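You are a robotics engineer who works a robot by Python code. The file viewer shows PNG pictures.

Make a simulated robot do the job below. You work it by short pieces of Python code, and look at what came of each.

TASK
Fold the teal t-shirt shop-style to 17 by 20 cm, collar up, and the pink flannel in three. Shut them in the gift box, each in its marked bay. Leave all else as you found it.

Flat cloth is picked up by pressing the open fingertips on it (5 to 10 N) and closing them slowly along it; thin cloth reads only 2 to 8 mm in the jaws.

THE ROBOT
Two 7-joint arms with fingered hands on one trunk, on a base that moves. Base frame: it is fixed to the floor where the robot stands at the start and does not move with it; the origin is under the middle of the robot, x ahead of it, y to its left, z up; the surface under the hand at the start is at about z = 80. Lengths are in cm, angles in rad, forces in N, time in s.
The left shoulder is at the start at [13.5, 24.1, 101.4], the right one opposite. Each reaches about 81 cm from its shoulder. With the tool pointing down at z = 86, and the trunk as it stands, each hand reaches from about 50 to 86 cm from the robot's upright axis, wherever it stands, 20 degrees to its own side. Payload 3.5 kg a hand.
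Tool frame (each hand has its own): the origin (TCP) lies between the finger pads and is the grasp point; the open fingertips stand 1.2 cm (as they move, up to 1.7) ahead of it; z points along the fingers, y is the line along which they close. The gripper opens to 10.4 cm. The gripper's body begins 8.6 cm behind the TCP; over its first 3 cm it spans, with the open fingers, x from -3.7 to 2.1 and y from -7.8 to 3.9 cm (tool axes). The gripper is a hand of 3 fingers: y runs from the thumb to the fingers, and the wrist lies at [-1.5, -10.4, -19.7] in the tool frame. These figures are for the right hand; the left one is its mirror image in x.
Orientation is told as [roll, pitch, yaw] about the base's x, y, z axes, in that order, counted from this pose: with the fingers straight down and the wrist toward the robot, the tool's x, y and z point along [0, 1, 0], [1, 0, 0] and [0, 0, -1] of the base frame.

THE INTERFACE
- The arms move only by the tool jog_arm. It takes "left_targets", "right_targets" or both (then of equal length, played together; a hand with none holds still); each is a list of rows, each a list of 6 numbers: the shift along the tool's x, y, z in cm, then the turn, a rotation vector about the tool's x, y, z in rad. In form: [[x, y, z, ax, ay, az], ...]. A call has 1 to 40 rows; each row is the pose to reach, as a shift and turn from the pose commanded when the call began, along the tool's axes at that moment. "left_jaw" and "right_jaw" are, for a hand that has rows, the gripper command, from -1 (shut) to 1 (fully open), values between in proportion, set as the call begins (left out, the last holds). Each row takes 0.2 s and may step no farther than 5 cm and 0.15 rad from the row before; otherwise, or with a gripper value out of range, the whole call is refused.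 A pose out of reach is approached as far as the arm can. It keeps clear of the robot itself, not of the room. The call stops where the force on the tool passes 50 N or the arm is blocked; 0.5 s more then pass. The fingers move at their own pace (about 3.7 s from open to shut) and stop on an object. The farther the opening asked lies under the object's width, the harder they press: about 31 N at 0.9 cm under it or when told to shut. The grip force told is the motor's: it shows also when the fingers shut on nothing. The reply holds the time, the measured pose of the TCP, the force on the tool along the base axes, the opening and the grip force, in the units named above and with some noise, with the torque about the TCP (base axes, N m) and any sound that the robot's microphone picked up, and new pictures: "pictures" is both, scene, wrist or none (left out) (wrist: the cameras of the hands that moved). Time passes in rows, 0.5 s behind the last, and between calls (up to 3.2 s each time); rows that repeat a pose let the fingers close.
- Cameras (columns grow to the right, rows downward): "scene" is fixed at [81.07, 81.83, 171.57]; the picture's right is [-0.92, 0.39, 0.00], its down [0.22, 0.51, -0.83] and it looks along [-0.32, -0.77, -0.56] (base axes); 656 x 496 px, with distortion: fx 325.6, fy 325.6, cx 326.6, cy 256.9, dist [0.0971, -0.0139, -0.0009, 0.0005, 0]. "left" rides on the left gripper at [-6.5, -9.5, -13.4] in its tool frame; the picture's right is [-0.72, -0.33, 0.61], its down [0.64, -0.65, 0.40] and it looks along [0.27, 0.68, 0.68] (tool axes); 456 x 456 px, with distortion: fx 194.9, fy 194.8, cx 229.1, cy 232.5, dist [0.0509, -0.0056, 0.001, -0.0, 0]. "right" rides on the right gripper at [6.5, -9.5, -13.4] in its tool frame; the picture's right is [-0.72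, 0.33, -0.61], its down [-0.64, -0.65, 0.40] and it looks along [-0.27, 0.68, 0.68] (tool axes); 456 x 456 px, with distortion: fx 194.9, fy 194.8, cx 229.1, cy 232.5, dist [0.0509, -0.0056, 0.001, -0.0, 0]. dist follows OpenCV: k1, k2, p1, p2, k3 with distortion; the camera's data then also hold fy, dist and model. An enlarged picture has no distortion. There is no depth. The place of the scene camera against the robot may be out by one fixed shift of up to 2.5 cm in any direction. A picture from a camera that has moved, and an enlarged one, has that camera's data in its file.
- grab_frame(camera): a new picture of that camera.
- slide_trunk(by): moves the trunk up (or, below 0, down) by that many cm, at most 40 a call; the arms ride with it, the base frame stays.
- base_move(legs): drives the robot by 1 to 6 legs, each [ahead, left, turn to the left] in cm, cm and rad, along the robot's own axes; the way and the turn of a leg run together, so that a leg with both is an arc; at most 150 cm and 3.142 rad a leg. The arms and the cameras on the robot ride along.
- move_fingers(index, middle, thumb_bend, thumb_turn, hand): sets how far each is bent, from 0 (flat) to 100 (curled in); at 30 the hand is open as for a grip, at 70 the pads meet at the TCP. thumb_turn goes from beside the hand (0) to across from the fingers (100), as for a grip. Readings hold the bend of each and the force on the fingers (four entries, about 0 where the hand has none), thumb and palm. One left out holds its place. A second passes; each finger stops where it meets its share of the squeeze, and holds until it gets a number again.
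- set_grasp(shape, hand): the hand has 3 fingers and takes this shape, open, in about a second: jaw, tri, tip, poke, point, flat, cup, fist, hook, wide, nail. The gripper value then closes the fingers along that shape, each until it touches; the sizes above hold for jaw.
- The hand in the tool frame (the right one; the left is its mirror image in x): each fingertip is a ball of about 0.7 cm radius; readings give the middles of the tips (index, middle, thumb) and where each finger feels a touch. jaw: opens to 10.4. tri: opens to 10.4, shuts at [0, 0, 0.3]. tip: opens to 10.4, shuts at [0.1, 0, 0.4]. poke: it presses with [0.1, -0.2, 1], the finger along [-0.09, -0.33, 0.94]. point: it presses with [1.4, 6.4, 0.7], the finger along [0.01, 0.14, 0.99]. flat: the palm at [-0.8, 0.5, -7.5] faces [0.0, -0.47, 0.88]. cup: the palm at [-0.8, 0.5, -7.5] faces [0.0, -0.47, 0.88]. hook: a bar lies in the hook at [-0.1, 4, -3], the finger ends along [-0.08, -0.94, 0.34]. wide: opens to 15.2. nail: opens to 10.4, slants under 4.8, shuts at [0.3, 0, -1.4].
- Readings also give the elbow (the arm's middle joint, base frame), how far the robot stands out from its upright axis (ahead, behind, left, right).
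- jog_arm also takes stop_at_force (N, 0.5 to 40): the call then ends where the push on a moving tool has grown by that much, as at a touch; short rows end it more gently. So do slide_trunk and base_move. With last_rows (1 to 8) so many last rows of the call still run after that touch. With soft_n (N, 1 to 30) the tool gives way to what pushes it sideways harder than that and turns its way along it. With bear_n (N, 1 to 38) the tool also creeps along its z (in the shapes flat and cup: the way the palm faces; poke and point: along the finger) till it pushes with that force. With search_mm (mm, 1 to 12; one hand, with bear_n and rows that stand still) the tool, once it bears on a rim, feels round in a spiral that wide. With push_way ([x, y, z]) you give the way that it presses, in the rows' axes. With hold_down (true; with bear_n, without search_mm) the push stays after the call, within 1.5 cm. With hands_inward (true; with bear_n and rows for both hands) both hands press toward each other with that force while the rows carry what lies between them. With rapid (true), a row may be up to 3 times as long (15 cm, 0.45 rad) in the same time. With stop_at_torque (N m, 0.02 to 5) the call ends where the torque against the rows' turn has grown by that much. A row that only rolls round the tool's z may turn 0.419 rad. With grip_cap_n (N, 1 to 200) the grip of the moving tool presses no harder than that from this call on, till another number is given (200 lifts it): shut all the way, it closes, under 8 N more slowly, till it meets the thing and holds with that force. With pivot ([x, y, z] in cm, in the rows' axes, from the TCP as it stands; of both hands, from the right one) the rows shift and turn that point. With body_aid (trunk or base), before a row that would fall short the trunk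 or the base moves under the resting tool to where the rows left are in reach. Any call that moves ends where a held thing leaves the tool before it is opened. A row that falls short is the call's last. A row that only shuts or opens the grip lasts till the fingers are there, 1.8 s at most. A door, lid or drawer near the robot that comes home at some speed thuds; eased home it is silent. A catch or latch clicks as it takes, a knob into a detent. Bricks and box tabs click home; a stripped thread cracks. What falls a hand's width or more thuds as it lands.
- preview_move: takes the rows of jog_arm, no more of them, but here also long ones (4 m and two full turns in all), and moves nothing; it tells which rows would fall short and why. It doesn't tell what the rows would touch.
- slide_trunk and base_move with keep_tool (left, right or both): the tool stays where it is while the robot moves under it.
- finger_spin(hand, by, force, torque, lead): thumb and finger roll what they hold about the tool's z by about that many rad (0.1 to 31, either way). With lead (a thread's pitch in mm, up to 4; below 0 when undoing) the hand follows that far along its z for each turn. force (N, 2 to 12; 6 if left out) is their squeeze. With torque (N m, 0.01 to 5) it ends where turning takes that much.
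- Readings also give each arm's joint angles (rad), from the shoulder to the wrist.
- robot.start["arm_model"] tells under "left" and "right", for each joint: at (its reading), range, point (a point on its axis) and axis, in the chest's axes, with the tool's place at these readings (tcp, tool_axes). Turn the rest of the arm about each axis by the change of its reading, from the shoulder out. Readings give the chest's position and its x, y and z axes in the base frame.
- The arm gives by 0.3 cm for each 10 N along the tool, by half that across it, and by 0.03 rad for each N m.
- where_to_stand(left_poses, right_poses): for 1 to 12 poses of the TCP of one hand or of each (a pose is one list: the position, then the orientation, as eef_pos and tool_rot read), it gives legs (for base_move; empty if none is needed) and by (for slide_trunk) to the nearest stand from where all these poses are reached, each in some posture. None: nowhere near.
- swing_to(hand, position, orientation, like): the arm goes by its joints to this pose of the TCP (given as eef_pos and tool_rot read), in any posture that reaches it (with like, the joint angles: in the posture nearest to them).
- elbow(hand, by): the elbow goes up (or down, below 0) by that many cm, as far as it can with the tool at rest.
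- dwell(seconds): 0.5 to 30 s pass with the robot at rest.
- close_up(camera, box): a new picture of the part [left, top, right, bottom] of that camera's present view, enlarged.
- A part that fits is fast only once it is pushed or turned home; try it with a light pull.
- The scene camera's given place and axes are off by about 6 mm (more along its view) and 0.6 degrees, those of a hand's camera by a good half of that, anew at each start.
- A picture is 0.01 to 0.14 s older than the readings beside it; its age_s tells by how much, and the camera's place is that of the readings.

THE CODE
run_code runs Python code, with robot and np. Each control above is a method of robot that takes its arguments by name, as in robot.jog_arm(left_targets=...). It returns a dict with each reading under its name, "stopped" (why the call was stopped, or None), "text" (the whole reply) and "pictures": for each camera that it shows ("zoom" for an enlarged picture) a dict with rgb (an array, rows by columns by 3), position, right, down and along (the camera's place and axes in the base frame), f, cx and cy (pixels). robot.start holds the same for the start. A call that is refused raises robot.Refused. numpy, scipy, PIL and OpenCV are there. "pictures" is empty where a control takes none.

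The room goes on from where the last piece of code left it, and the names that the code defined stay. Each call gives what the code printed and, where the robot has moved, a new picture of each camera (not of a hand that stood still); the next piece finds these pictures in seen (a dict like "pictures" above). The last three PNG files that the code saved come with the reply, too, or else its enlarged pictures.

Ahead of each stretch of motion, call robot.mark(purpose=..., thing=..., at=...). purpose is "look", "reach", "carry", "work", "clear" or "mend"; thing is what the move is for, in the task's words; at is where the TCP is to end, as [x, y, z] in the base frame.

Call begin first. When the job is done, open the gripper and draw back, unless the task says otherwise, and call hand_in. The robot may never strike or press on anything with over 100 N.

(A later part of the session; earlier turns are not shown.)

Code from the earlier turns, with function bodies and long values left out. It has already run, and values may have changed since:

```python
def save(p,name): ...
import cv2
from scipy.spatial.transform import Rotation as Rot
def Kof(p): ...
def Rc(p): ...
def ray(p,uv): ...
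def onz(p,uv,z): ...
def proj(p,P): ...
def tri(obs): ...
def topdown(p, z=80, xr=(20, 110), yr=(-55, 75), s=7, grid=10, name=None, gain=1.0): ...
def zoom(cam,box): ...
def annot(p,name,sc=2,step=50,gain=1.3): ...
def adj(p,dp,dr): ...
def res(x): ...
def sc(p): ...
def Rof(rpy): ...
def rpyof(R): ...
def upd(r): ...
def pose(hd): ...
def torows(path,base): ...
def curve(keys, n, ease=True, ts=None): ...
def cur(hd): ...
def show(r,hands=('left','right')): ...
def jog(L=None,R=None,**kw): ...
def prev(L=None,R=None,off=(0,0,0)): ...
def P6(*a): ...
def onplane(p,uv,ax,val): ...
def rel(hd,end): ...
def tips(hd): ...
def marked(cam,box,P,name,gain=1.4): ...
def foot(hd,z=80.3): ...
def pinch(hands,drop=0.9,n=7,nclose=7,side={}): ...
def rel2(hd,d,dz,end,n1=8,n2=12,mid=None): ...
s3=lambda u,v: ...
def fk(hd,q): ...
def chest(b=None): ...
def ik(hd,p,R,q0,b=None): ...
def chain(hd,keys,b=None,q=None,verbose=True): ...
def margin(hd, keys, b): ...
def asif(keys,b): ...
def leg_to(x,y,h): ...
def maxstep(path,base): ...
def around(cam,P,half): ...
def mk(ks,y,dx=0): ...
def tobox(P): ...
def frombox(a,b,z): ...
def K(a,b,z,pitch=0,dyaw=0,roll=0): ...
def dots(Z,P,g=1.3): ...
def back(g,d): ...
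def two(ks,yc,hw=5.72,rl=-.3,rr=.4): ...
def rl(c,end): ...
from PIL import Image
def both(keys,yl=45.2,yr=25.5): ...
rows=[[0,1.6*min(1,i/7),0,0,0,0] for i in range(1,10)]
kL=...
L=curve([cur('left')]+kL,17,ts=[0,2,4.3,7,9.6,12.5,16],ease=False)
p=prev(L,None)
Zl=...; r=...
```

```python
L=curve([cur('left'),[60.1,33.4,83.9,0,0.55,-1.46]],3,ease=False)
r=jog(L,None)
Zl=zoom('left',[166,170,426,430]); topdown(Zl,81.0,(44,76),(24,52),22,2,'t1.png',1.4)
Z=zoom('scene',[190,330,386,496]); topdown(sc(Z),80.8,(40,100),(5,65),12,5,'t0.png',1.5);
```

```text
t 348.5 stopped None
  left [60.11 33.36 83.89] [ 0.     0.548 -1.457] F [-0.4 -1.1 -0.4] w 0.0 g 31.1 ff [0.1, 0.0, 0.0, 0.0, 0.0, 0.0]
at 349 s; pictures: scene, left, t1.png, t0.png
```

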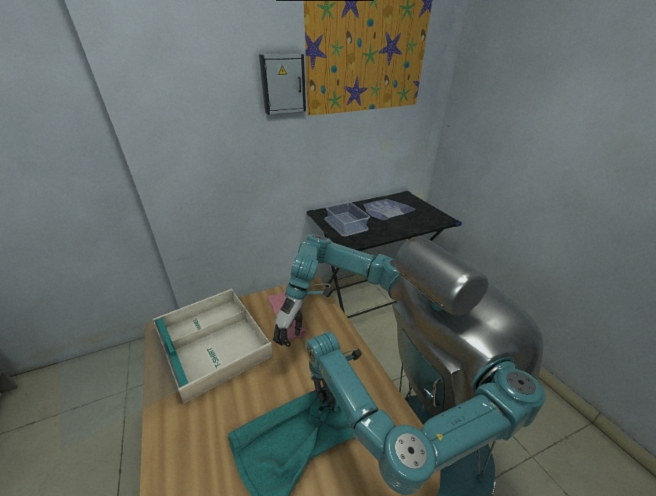

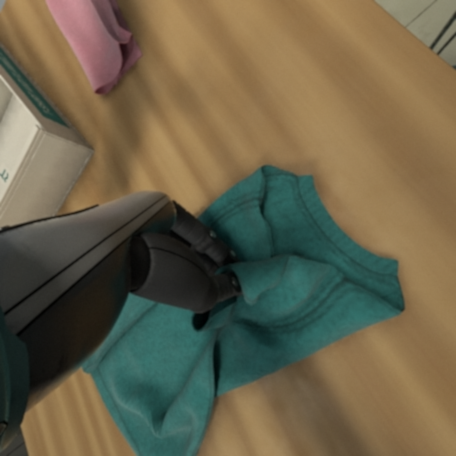

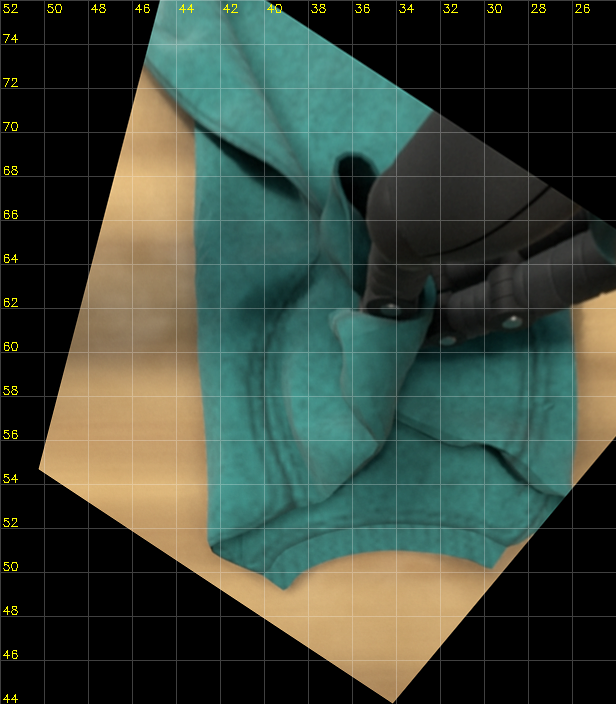

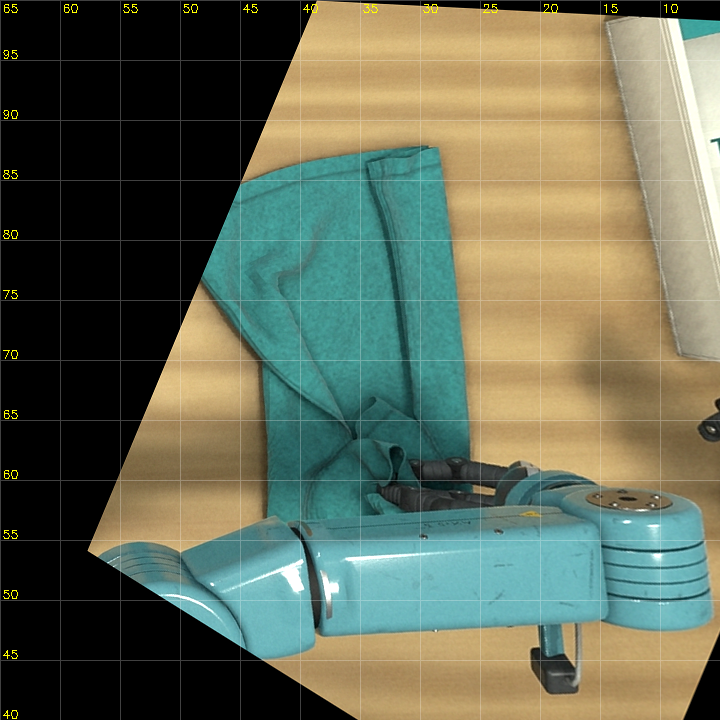

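```python
robot.mark(purpose='clear',thing='teal t-shirt left sleeve',at=[78,48,91])
L2=curve([cur('left'),[60.2,32.9,83.9,0,0.52,-1.46],[60.6,29.3,83.8,0,0.36,-1.46],[61.2,25.6,83.7,0,0.2,-1.46],[61.8,24.8,86.3,0,0.12,-1.44],[67,31,91.5,0,0.05,-1.2],[78,47,91,0,0,-0.7]],24,ts=[0,3,7,11,13,17,24],ease=False)
p=prev(L2,None)
if 'every row' in p['text']:
    r=jog(L2,None,left_jaw=-0.45)
    Z=zoom('scene',[190,330,386,496]); topdown(sc(Z),80.8,(40,100),(5,65),12,5,'t0.png',1.5);
    q=robot.grab_frame(camera='right')['pictures']['right']; topdown(q,80.6,(40,100),(5,65),12,5,'right.png',1.6)
    q=robot.grab_frame(camera='left')['pictures']['left']; topdown(q,80.6,(60,95),(25,60),20,5,'left.png',1.4)
```

```text
every row is in reach
left fingertips at the last pose, as now bent (base frame): [[77.8, 46.3, 90.6], [78.7, 47.9, 90.6], [77.3, 47.5, 90.7]]
t 353.8 stopped None
  left [78.03 46.97 91.02] [ 0.002  0.005 -0.707] F [-0.1  0.  -0.4] w 2.8 g 0.1 ff [0.0, 0.0, 0.0, 0.1, 0.0, 0.0]
at 354 s; pictures: scene, left, t0.png, right.png, left.png
```

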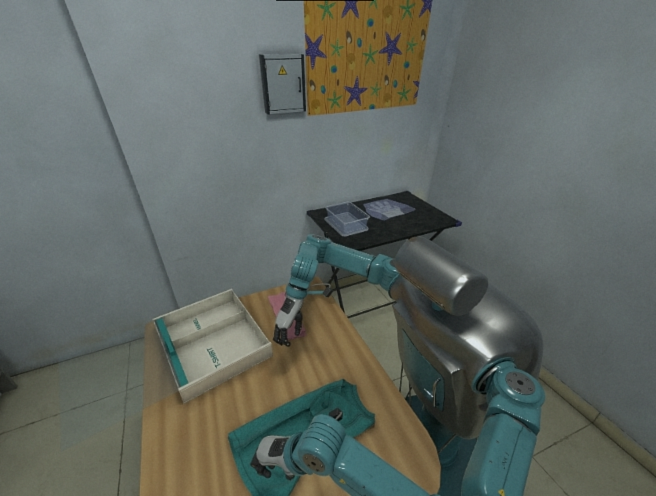

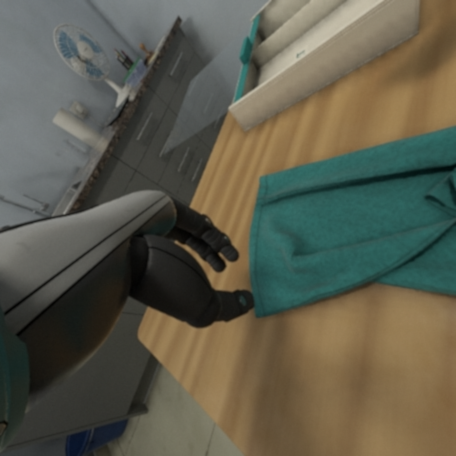

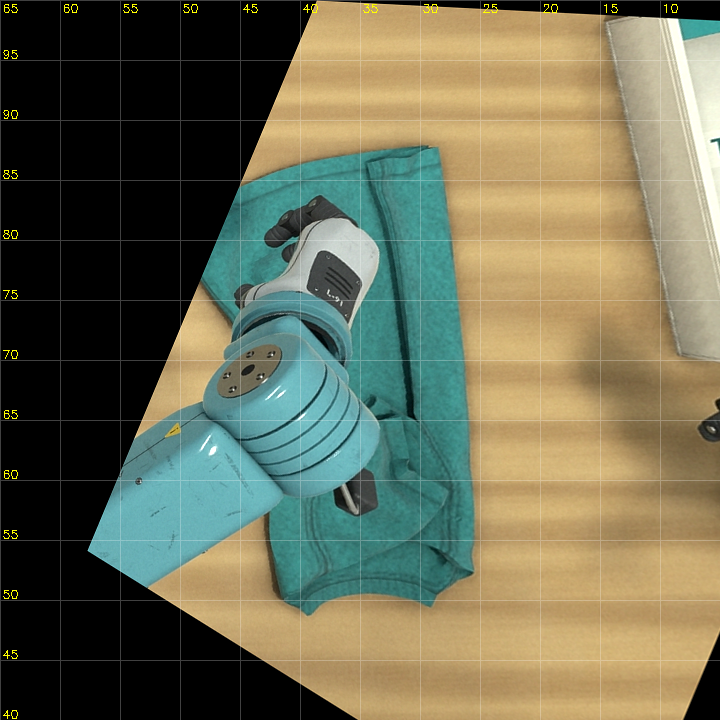

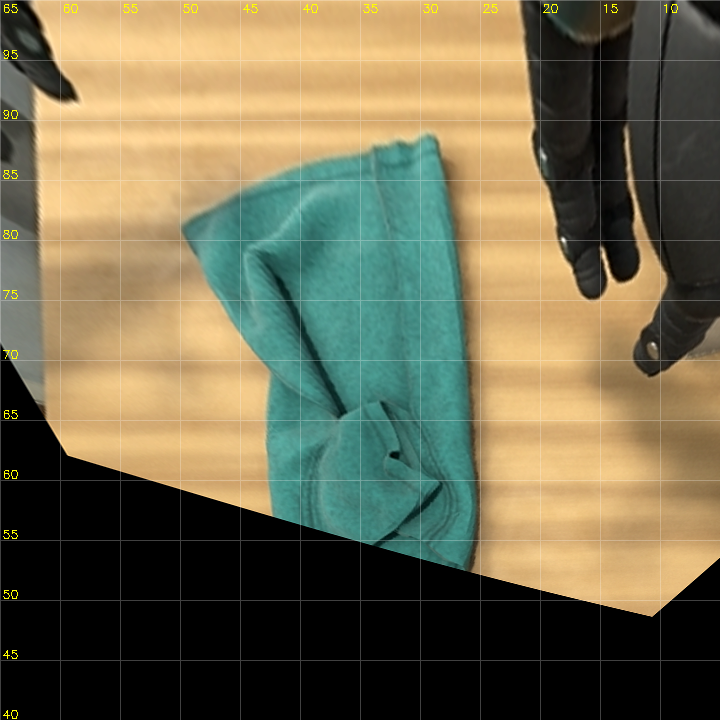

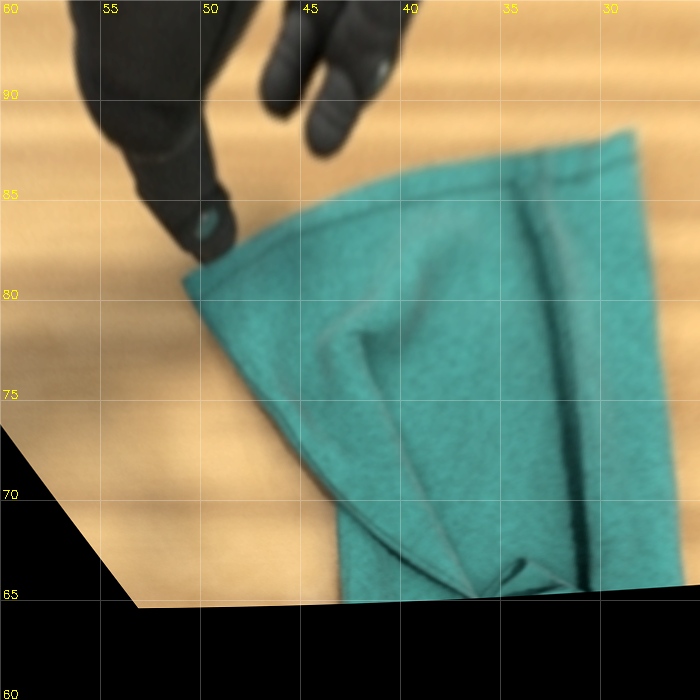

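```python
def RP(x,y,z,yaw,rx=0,ry=0):
    # yaw first, then lean about the base x and y axes; gives xyz+rpy
    M=Rot.from_euler('y',ry).as_matrix()@Rot.from_euler('x',rx).as_matrix()@Rot.from_euler('z',yaw).as_matrix()
    return [x,y,z]+list(Rot.from_matrix(M).as_euler('xyz'))
print(np.abs(Rof([0.1,0.2,0.3])-Rot.from_euler('xyz',[0.1,0.2,0.3]).as_matrix()@Rof([0,0,0])).max())
g=[79.7,48.6,82.4,0,-0.03,-0.98]
robot.mark(purpose='reach',thing='teal t-shirt left hem corner',at=g[:3])
L=curve([cur('left'),[79.5,48.4,85,0,-0.02,-0.95],g],7)
kF=[RP(80.3,48.7,83.3,-0.99),RP(83,47.8,85.3,-1.12,0.1,-0.08),RP(84.8,45,85.5,-1.28,0.3,-0.18),RP(84.9,42.2,83.3,-1.35,0.45,-0.25)]
kS=[RP(84.9,41.7,83.2,-1.35,0.42,-0.25),RP(85,38.7,82.8,-1.35,0.25,-0.25),RP(85,36,82.8,-1.35,0.1,-0.25),RP(84,35.5,86,-1.3,0.05,-0.25)]
p=prev(L+curve([g]+kF,12)+curve([kF[-1]]+kS,12),None)
r=jog(L,None,left_jaw=-0.53)
Zl=around('left',np.r_[cur('left')[:2],80.5],65)
im=np.clip(Zl['rgb']*1.5,0,255).astype(np.uint8)
for a_,b_ in proj(Zl,foot('left',80.4)): cv2.circle(im,(int(a_),int(b_)),3,(255,0,0),-1)
Image.fromarray(im).save('z1.png')
topdown(Zl,80.4,(72,88),(40,56),36,1,'t1.png',1.4); print(tips('left'))
```

```text
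0.0
every row is in reach
left fingertips at the last pose, as now bent (base frame): [[84.1, 33.4, 85.5], [85.8, 33.7, 85.9], [83.5, 37.7, 85.7]]
t 355.8 stopped None
  left [79.68 48.62 82.37] [ 0.002 -0.028 -0.974] F [ 0.3  0.1 -0.7] w 2.27 g 0.1 ff [0.0, 0.0, 0.1, 0.0, 0.0, 0.0]
[[80.239 46.75  82.001]
 [81.581 47.639 82.035]
 [78.583 50.271 82.044]]
at 356 s; pictures: scene, left, z1.png, t1.png
```

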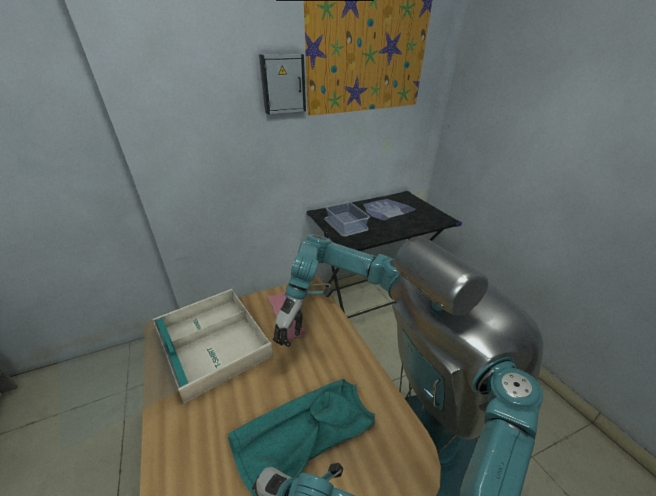

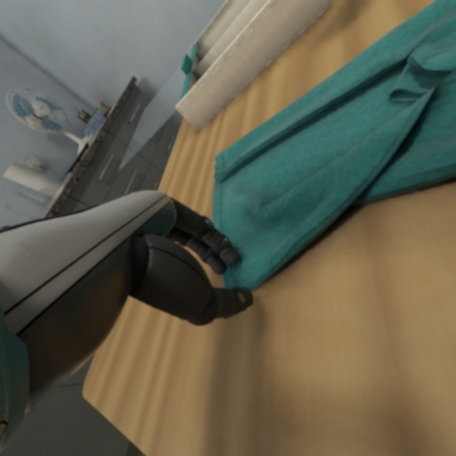

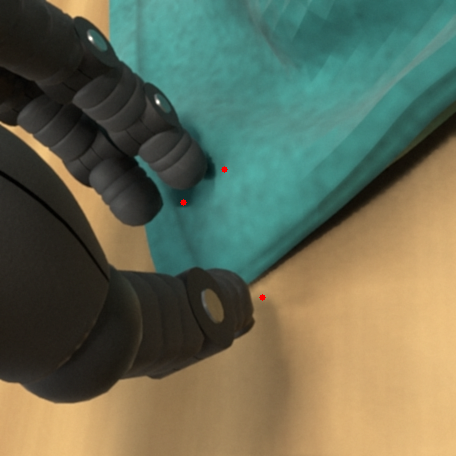

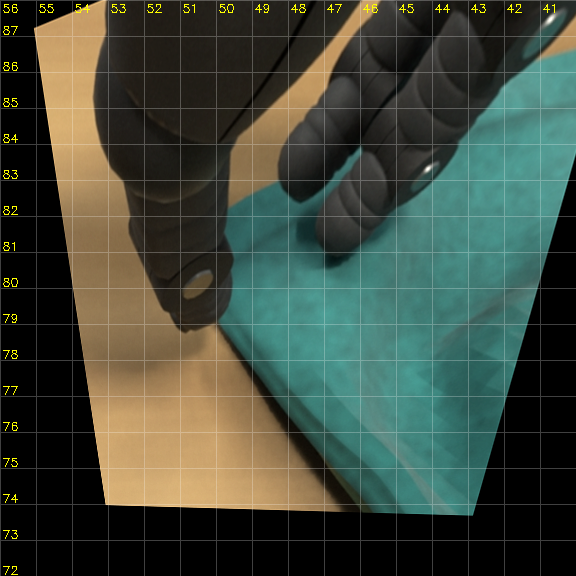

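```python
r=upd(robot.jog_arm(left_targets=[[0.1,-0.35,z,0,0,0] for z in (0.55,0.95,1.1,1.1,1.1)],bear_n=6)); show(r,['left']); print(tips('left'))
r=upd(robot.jog_arm(left_targets=[[0]*6]*7,bear_n=6,left_jaw=-1)); show(r,['left']); print(tips('left'))
Zl=around('left',np.r_[cur('left')[:2],81],60);Image.fromarray(np.clip(Zl['rgb']*1.5,0,255).astype(np.uint8)).save('left.png')
```

```text
t 357.3 stopped None
  left [79.58 48.89 81.25] [ 0.002 -0.03  -0.974] F [-0.6  1.1  7. ] w 2.31 g 0.1 ff [0.0, 0.0, 0.0, 0.1, 4.5, 0.0]
[[80.139 47.019 80.885]
 [81.481 47.908 80.918]
 [78.363 50.612 80.836]]
t 360.5 stopped None
  left [79.59 48.88 81.27] [ 0.003 -0.033 -0.974] F [ 0.3 -0.6  5.7] w 0.0 g 31.2 ff [0.0, 0.1, 0.1, 0.1, 0.0, 0.0]
[[79.126 48.249 80.936]
 [80.326 49.488 80.94 ]
 [79.127 49.563 80.803]]
at 361 s; pictures: scene, left, left.png
```

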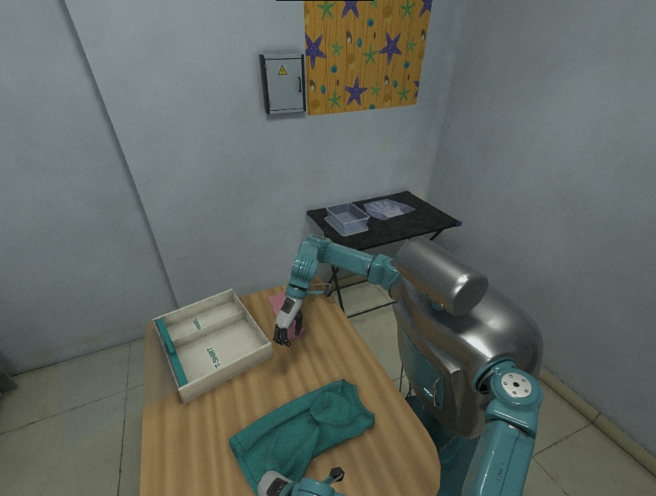

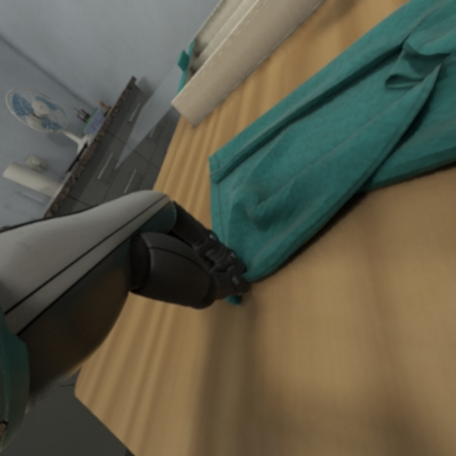

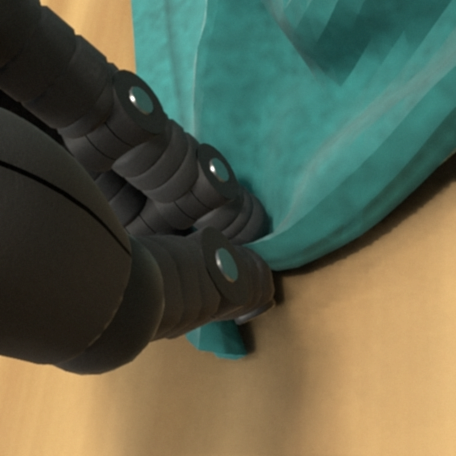

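```python
Z=zoom('scene',[190,330,386,496]); topdown(sc(Z),80.8,(45,95),(15,55),15,5,'t0.png',1.5);
q=robot.grab_frame(camera='right')['pictures']['right']; topdown(q,80.7,(45,95),(15,55),15,5,'right.png',1.6);
```

```text
at 361 s; pictures: t0.png, right.png
```

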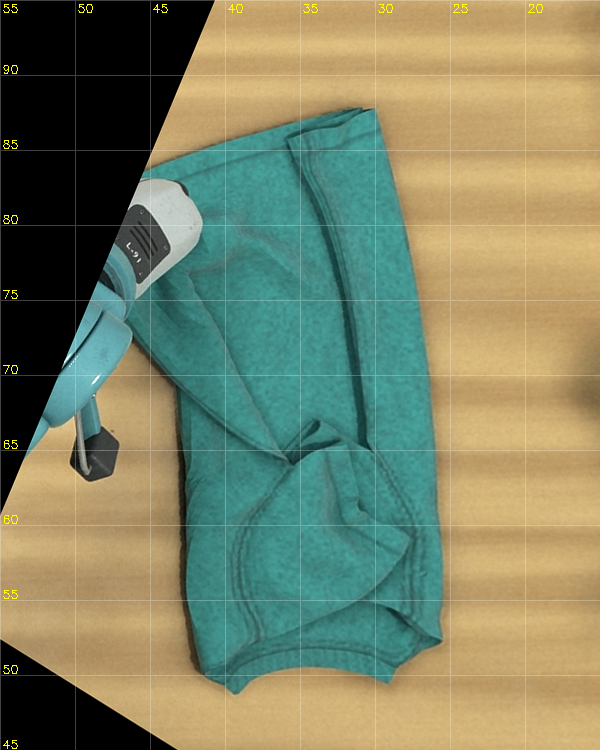

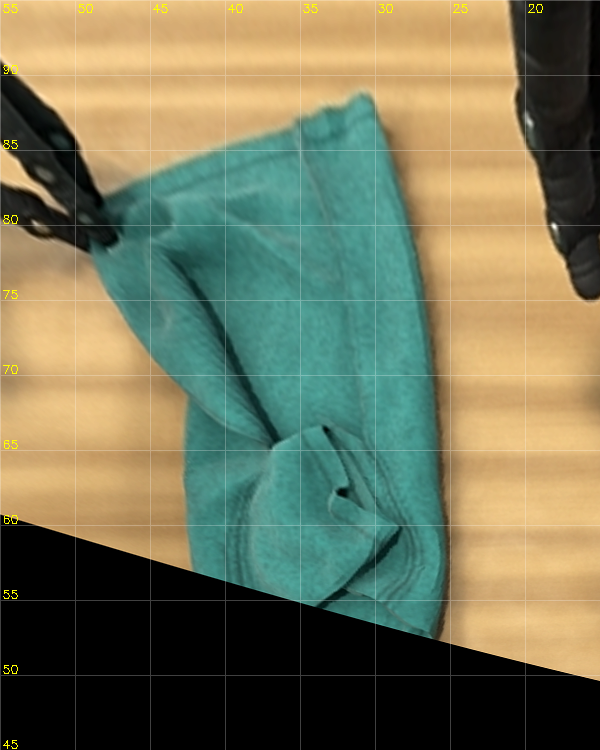

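```python
robot.mark(purpose='work',thing='teal t-shirt left side',at=[84.9,42.5,83.3])
kF=[RP(80.1,49,83.3,-0.99),RP(82.6,48.4,85.4,-1.12,0.1,-0.08),RP(84.9,46.2,86.0,-1.28,0.28,-0.18)]
L=curve([cur('left')]+kF,10)
p=prev(L,None)
if 'every row' in p['text']:
    r=jog(L,None)
    Z=zoom('scene',[190,330,386,496]); topdown(sc(Z),80.8,(45,95),(15,55),15,5,'t0.png',1.5);
    q=robot.grab_frame(camera='right')['pictures']['right']; topdown(q,80.7,(45,95),(15,55),15,5,'right.png',1.6);
    Zl=zoom('left',[180,60,456,336]); Image.fromarray(np.clip(Zl['rgb']*1.5,0,255).astype(np.uint8)).save('z1.png')
```

```text
every row is in reach
left fingertips at the last pose, as now bent (base frame): [[84.4, 45.9, 85.0], [85.8, 46.7, 85.5], [84.7, 47.2, 85.4]]
t 363.1 stopped None
  left [84.88 46.22 85.64] [ 0.251  0.215 -1.23 ] F [-0.8 -1.3 -0.4] w 0.0 g 30.9 ff [0.0, 0.0, 0.1, 0.0, 0.0, 0.0]
at 363 s; pictures: scene, left, t0.png, right.png, z1.png
```

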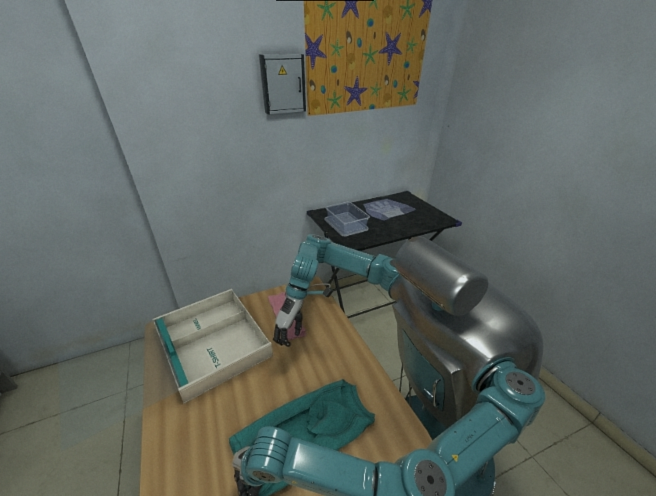

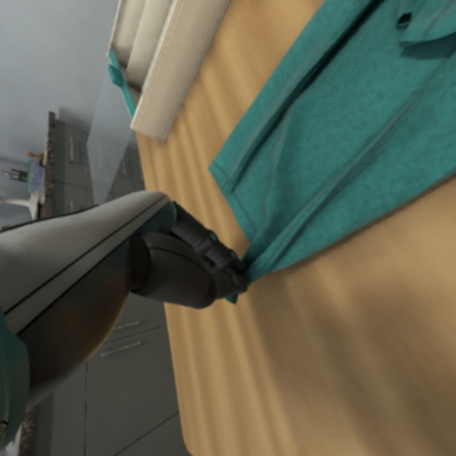

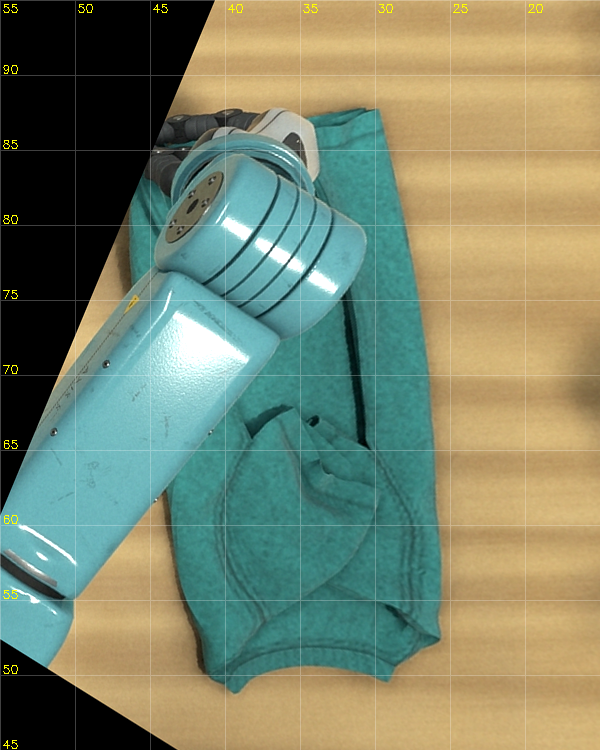

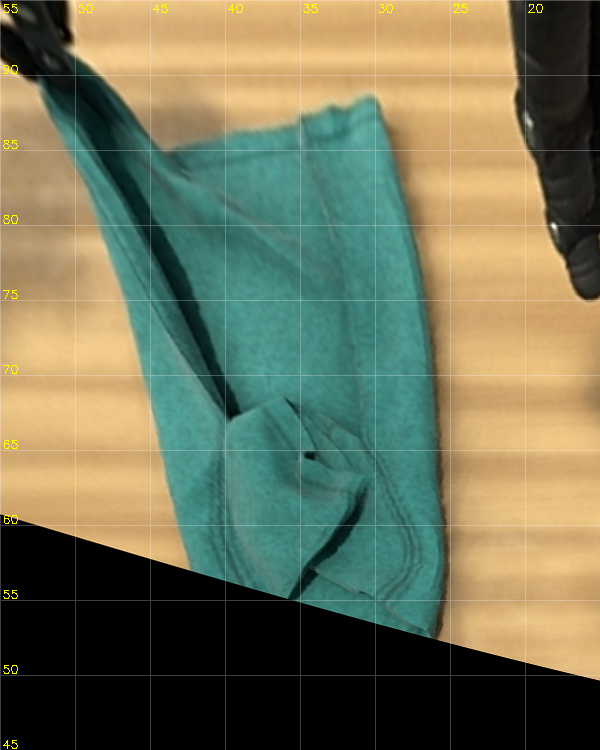

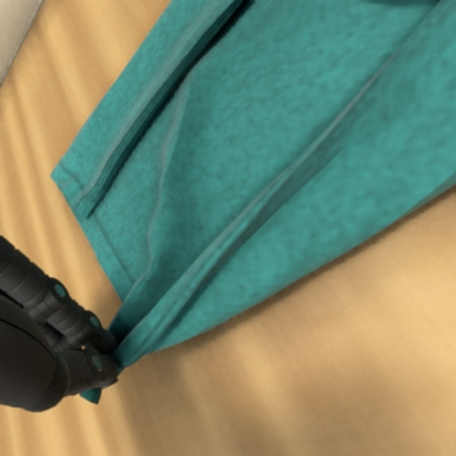

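```python
kF=[RP(84.9,44.2,85.0,-1.33,0.38,-0.22),RP(84.8,42.4,83.2,-1.35,0.45,-0.25)]
L=curve([cur('left')]+kF,6)
p=prev(L,None)
if 'every row' in p['text']:
    r=jog(L,None)
    Z=zoom('scene',[190,330,386,496]); topdown(sc(Z),80.8,(45,95),(15,55),15,5,'t0.png',1.5);
    q=robot.grab_frame(camera='right')['pictures']['right']; topdown(q,80.7,(45,95),(15,55),15,5,'right.png',1.6);
    q=robot.grab_frame(camera='left')['pictures']['left']; topdown(q,80.8,(60,95),(22,55),20,5,'left.png',1.4);
```

```text
every row is in reach
left fingertips at the last pose, as now bent (base frame): [[84.4, 42.2, 82.5], [85.8, 42.9, 83.2], [84.6, 43.3, 83.1]]
t 364.9 stopped None
  left [84.79 42.37 83.19] [ 0.37   0.363 -1.225] F [-0.7 -1.8 -0.5] w 0.0 g 30.7 ff [0.0, 0.0, 0.0, 0.1, 0.0, 0.1]
at 365 s; pictures: scene, left, t0.png, right.png, left.png
```

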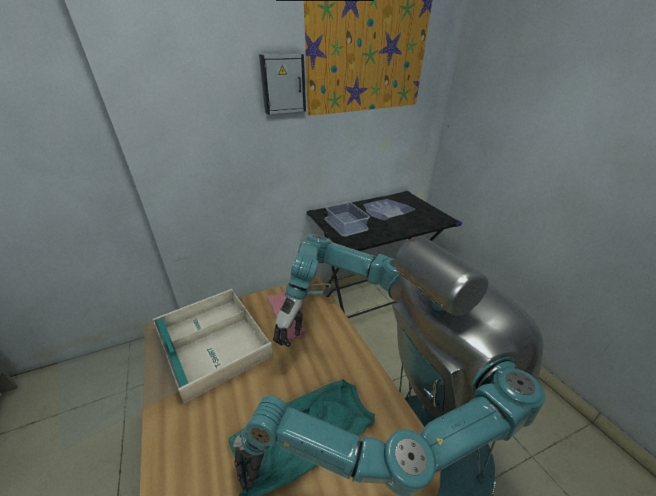

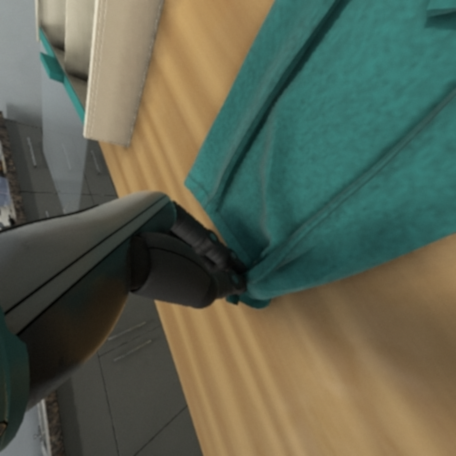

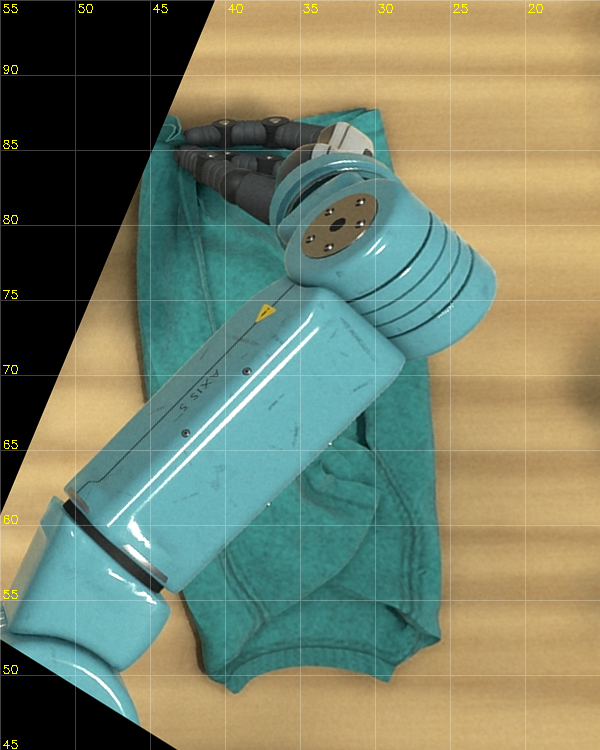

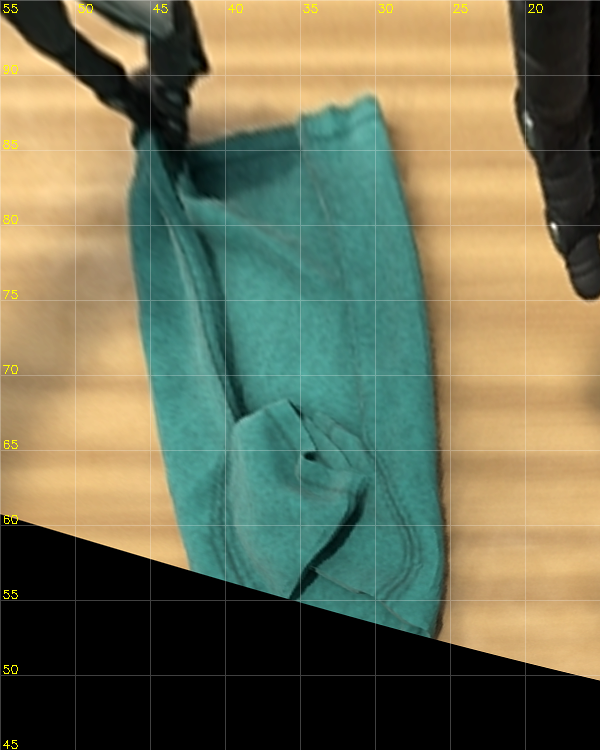

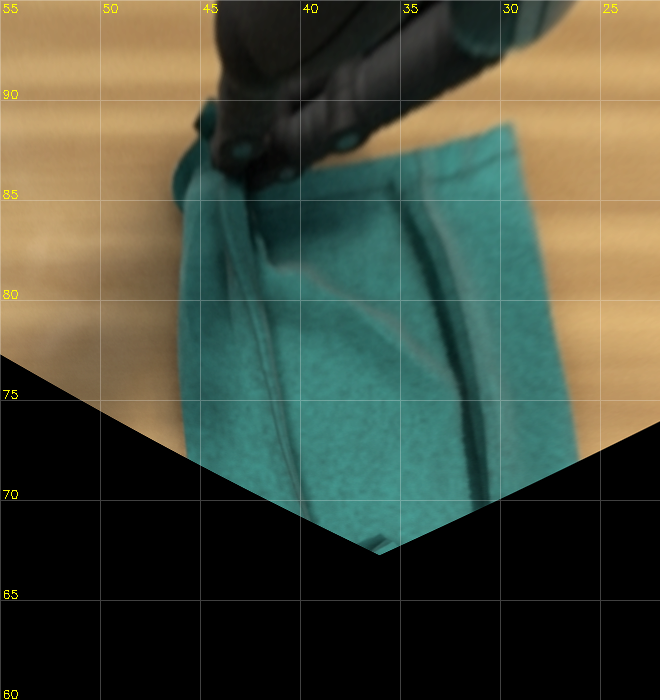

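```python
robot.mark(purpose='clear',thing='teal t-shirt left side',at=[72,41,89])
kS=[RP(84.8,41.5,83.1,-1.35,0.42,-0.25),RP(85,38.5,82.7,-1.35,0.25,-0.25),RP(85,35.8,82.7,-1.35,0.1,-0.25),RP(84,35.5,85.8,-1.35,0.05,-0.22),RP(78,38,89,-1.4,0,-0.1),RP(70.5,40,88,-1.45,0,0)]
L=curve([cur('left')]+kS,21,ts=[0,3,7,10,12.5,17,21],ease=False)
p=prev(L,None)
if 'every row' in p['text']:
    r=jog(L,None,left_jaw=-0.45)
    Z=zoom('scene',[190,330,386,496]); topdown(sc(Z),80.8,(45,95),(15,55),15,5,'t0.png',1.5);
    q=robot.grab_frame(camera='right')['pictures']['right']; topdown(q,80.7,(45,95),(15,55),15,5,'right.png',1.6);
    q=robot.grab_frame(camera='left')['pictures']['left']; topdown(q,81.2,(45,85),(20,55),18,5,'left.png',1.4);
```

```text
every row is in reach
left fingertips at the last pose, as now bent (base frame): [[69.9, 39.6, 87.6], [71.5, 40.2, 87.6], [70.4, 40.8, 87.6]]
t 369.6 stopped None
  left [70.5  39.99 88.01] [-0.003  0.    -1.447] F [ 0.4  0.1 -0.6] w 2.83 g 0.0 ff [0.0, 0.1, 0.0, 0.0, 0.1, 0.0]
at 370 s; pictures: scene, left, t0.png, right.png, left.png
```

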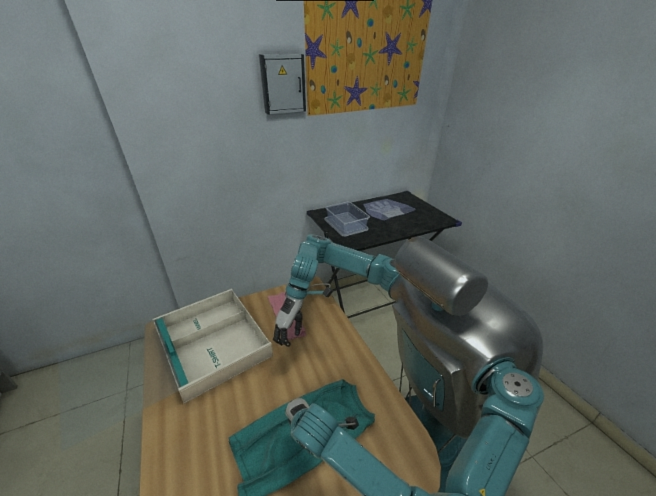

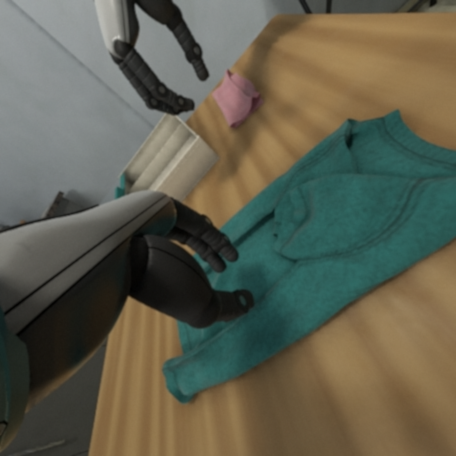

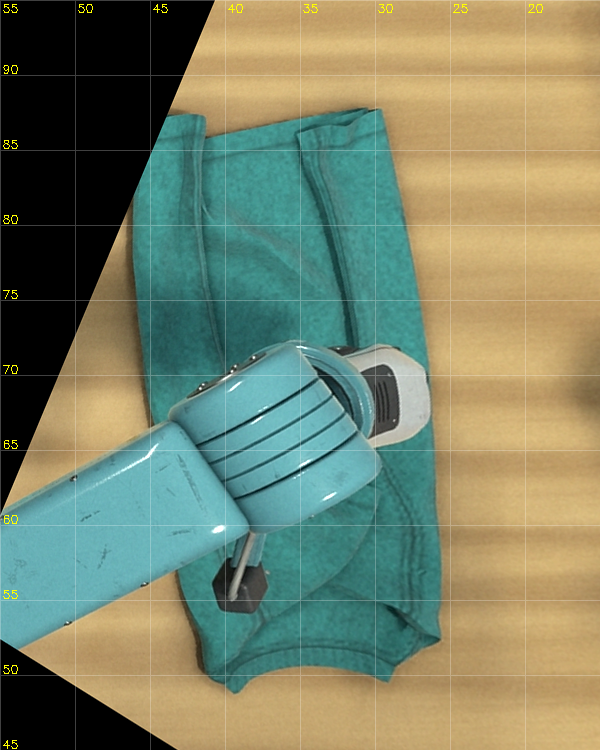

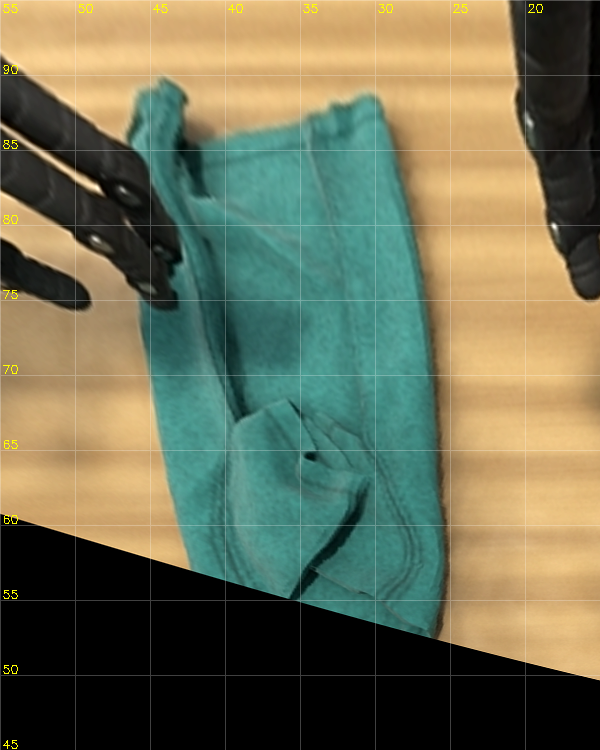

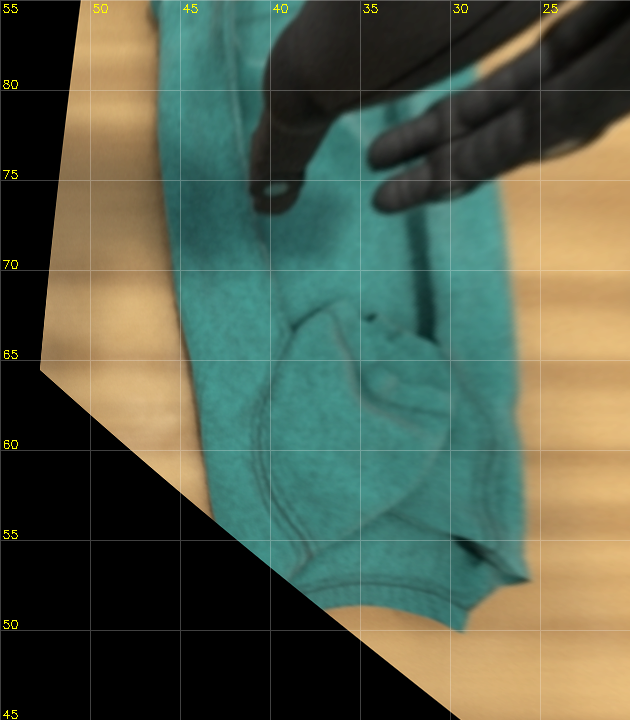

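```python
Zs=zoom('scene',[222,432,286,496]); Image.fromarray(np.clip(Zs['rgb']*1.7,0,255).astype(np.uint8)).save('z0.png')
Zl=zoom('left',[145,310,255,420]); Image.fromarray(np.clip(Zl['rgb']*1.6,0,255).astype(np.uint8)).save('z1.png')
Zr=zoom('right',[95,85,245,235]); Image.fromarray(np.clip(Zr['rgb']*1.8,0,255).astype(np.uint8)).save('z2.png')
```

```text
at 370 s; pictures: z0.png, z1.png, z2.png
```

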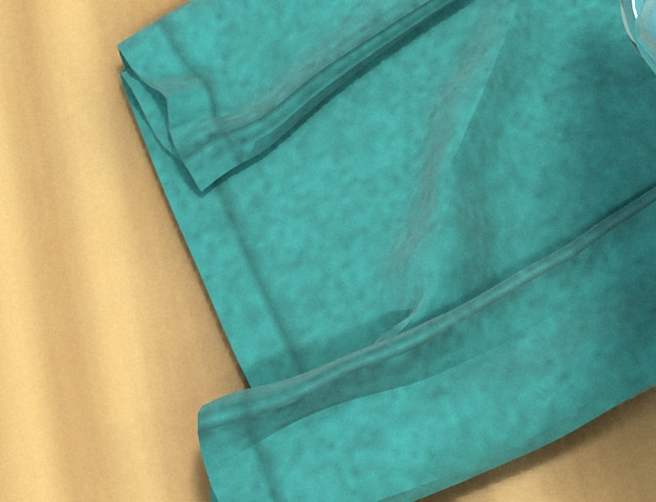

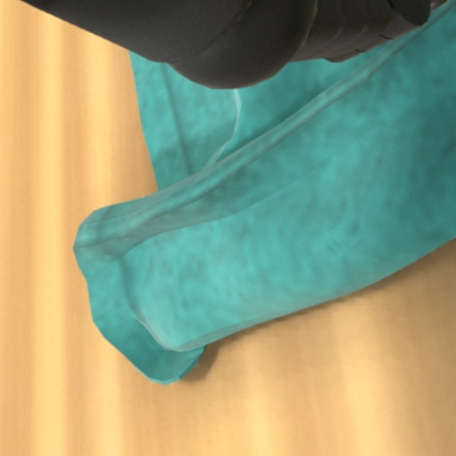

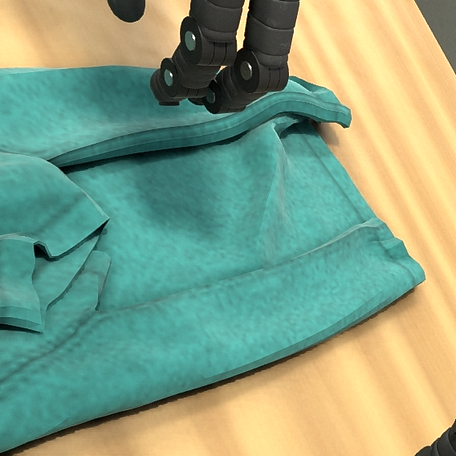

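```python
robot.mark(purpose='reach',thing='teal t-shirt left flap',at=[72,40.6,81.6])
L=curve([cur('left'),[71.8,40.5,84.5,0,-0.04,-1.42],[72,40.6,82.4,0,-0.05,-1.42]],6)
r=jog(L,None)
r=upd(robot.jog_arm(left_targets=[[0,0,z,0,0,0] for z in (0.35,0.6,0.75,0.75)],bear_n=3)); show(r,['left'])
print(tips('left'))
Zl=around('left',np.r_[cur('left')[:2],81],60);Image.fromarray(np.clip(Zl['rgb']*1.6,0,255).astype(np.uint8)).save('left.png')
Zr=zoom('right',[95,85,245,235]); Image.fromarray(np.clip(Zr['rgb']*1.8,0,255).astype(np.uint8)).save('z2.png')
```

```text
t 371.1 stopped None
  left [72.06 40.58 82.37] [ 0.003 -0.049 -1.423] F [0.  0.1 0. ] w 2.83 g 0.1 ff [0.0, 0.1, 0.1, 0.0, 0.0, 0.0]
t 372.3 stopped None
  left [72.08 40.57 81.52] [ 0.005 -0.047 -1.423] F [-0.1  0.7  4.9] w 2.87 g 0.0 ff [0.0, 0.1, 0.0, 0.1, 0.1, 0.0]
[[71.759 38.392 81.215]
 [73.506 38.543 81.259]
 [71.821 42.728 81.098]]
at 372 s; pictures: scene, left, left.png, z2.png
```

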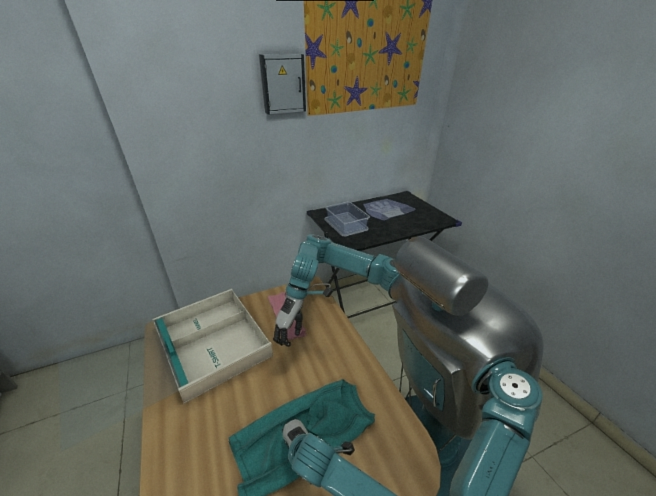

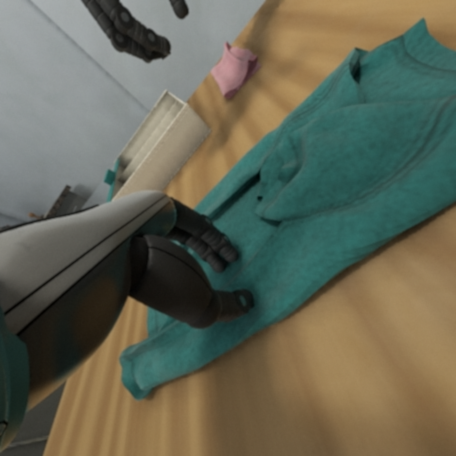

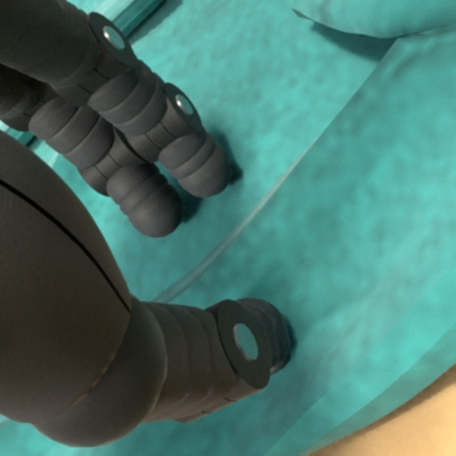

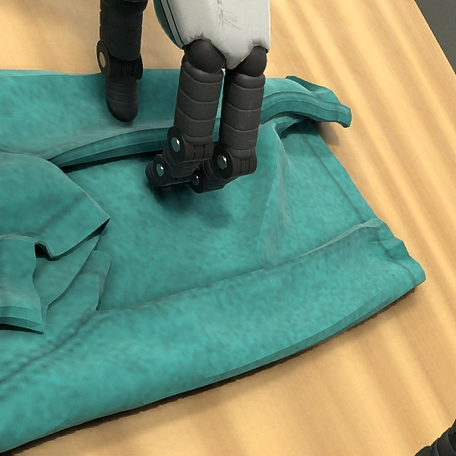

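```python
rows=[[0,-1.4*min(1,i/6),0,0,0,0] for i in range(1,10)]
r=upd(robot.jog_arm(left_targets=rows,bear_n=3,left_jaw=-1)); show(r,['left']); print(tips('left'))
c=cur('left')
robot.mark(purpose='work',thing='teal t-shirt left side',at=list(c[:3]+[0.4,-3.7,1.1]))
L=curve([c,c+[0.05,-0.3,1.2,0,0,0],c+[0.2,-2,1.7,0,0,0],c+[0.4,-3.7,1.2,0,0,0]],7)
r=jog(L,None)
Z=zoom('scene',[190,330,386,496]); topdown(sc(Z),80.8,(45,95),(15,55),15,5,'t0.png',1.5);
q=robot.grab_frame(camera='right')['pictures']['right']; topdown(q,80.9,(45,95),(15,55),15,5,'right.png',1.6);
q=robot.grab_frame(camera='left')['pictures']['left']; topdown(q,81.0,(45,95),(15,55),15,5,'left.png',1.4);
```

```text
t 374.3 stopped None
  left [71.88 41.89 81.53] [ 0.005 -0.051 -1.424] F [-0.5 -0.4  2.7] w 0.0 g 30.7 ff [0.1, 0.0, 0.0, 0.1, 0.0, 0.0]
[[71.205 41.546 81.118]
 [73.039 42.068 81.075]
 [71.886 42.685 81.04 ]]
t 376.0 stopped None
  left [72.33 38.24 82.58] [ 0.003 -0.049 -1.422] F [-0.1  0.3 -0.5] w 0.0 g 30.7 ff [0.0, 0.1, 0.0, 0.0, 0.1, 0.0]
at 377 s; pictures: scene, left, t0.png, right.png, left.png
```

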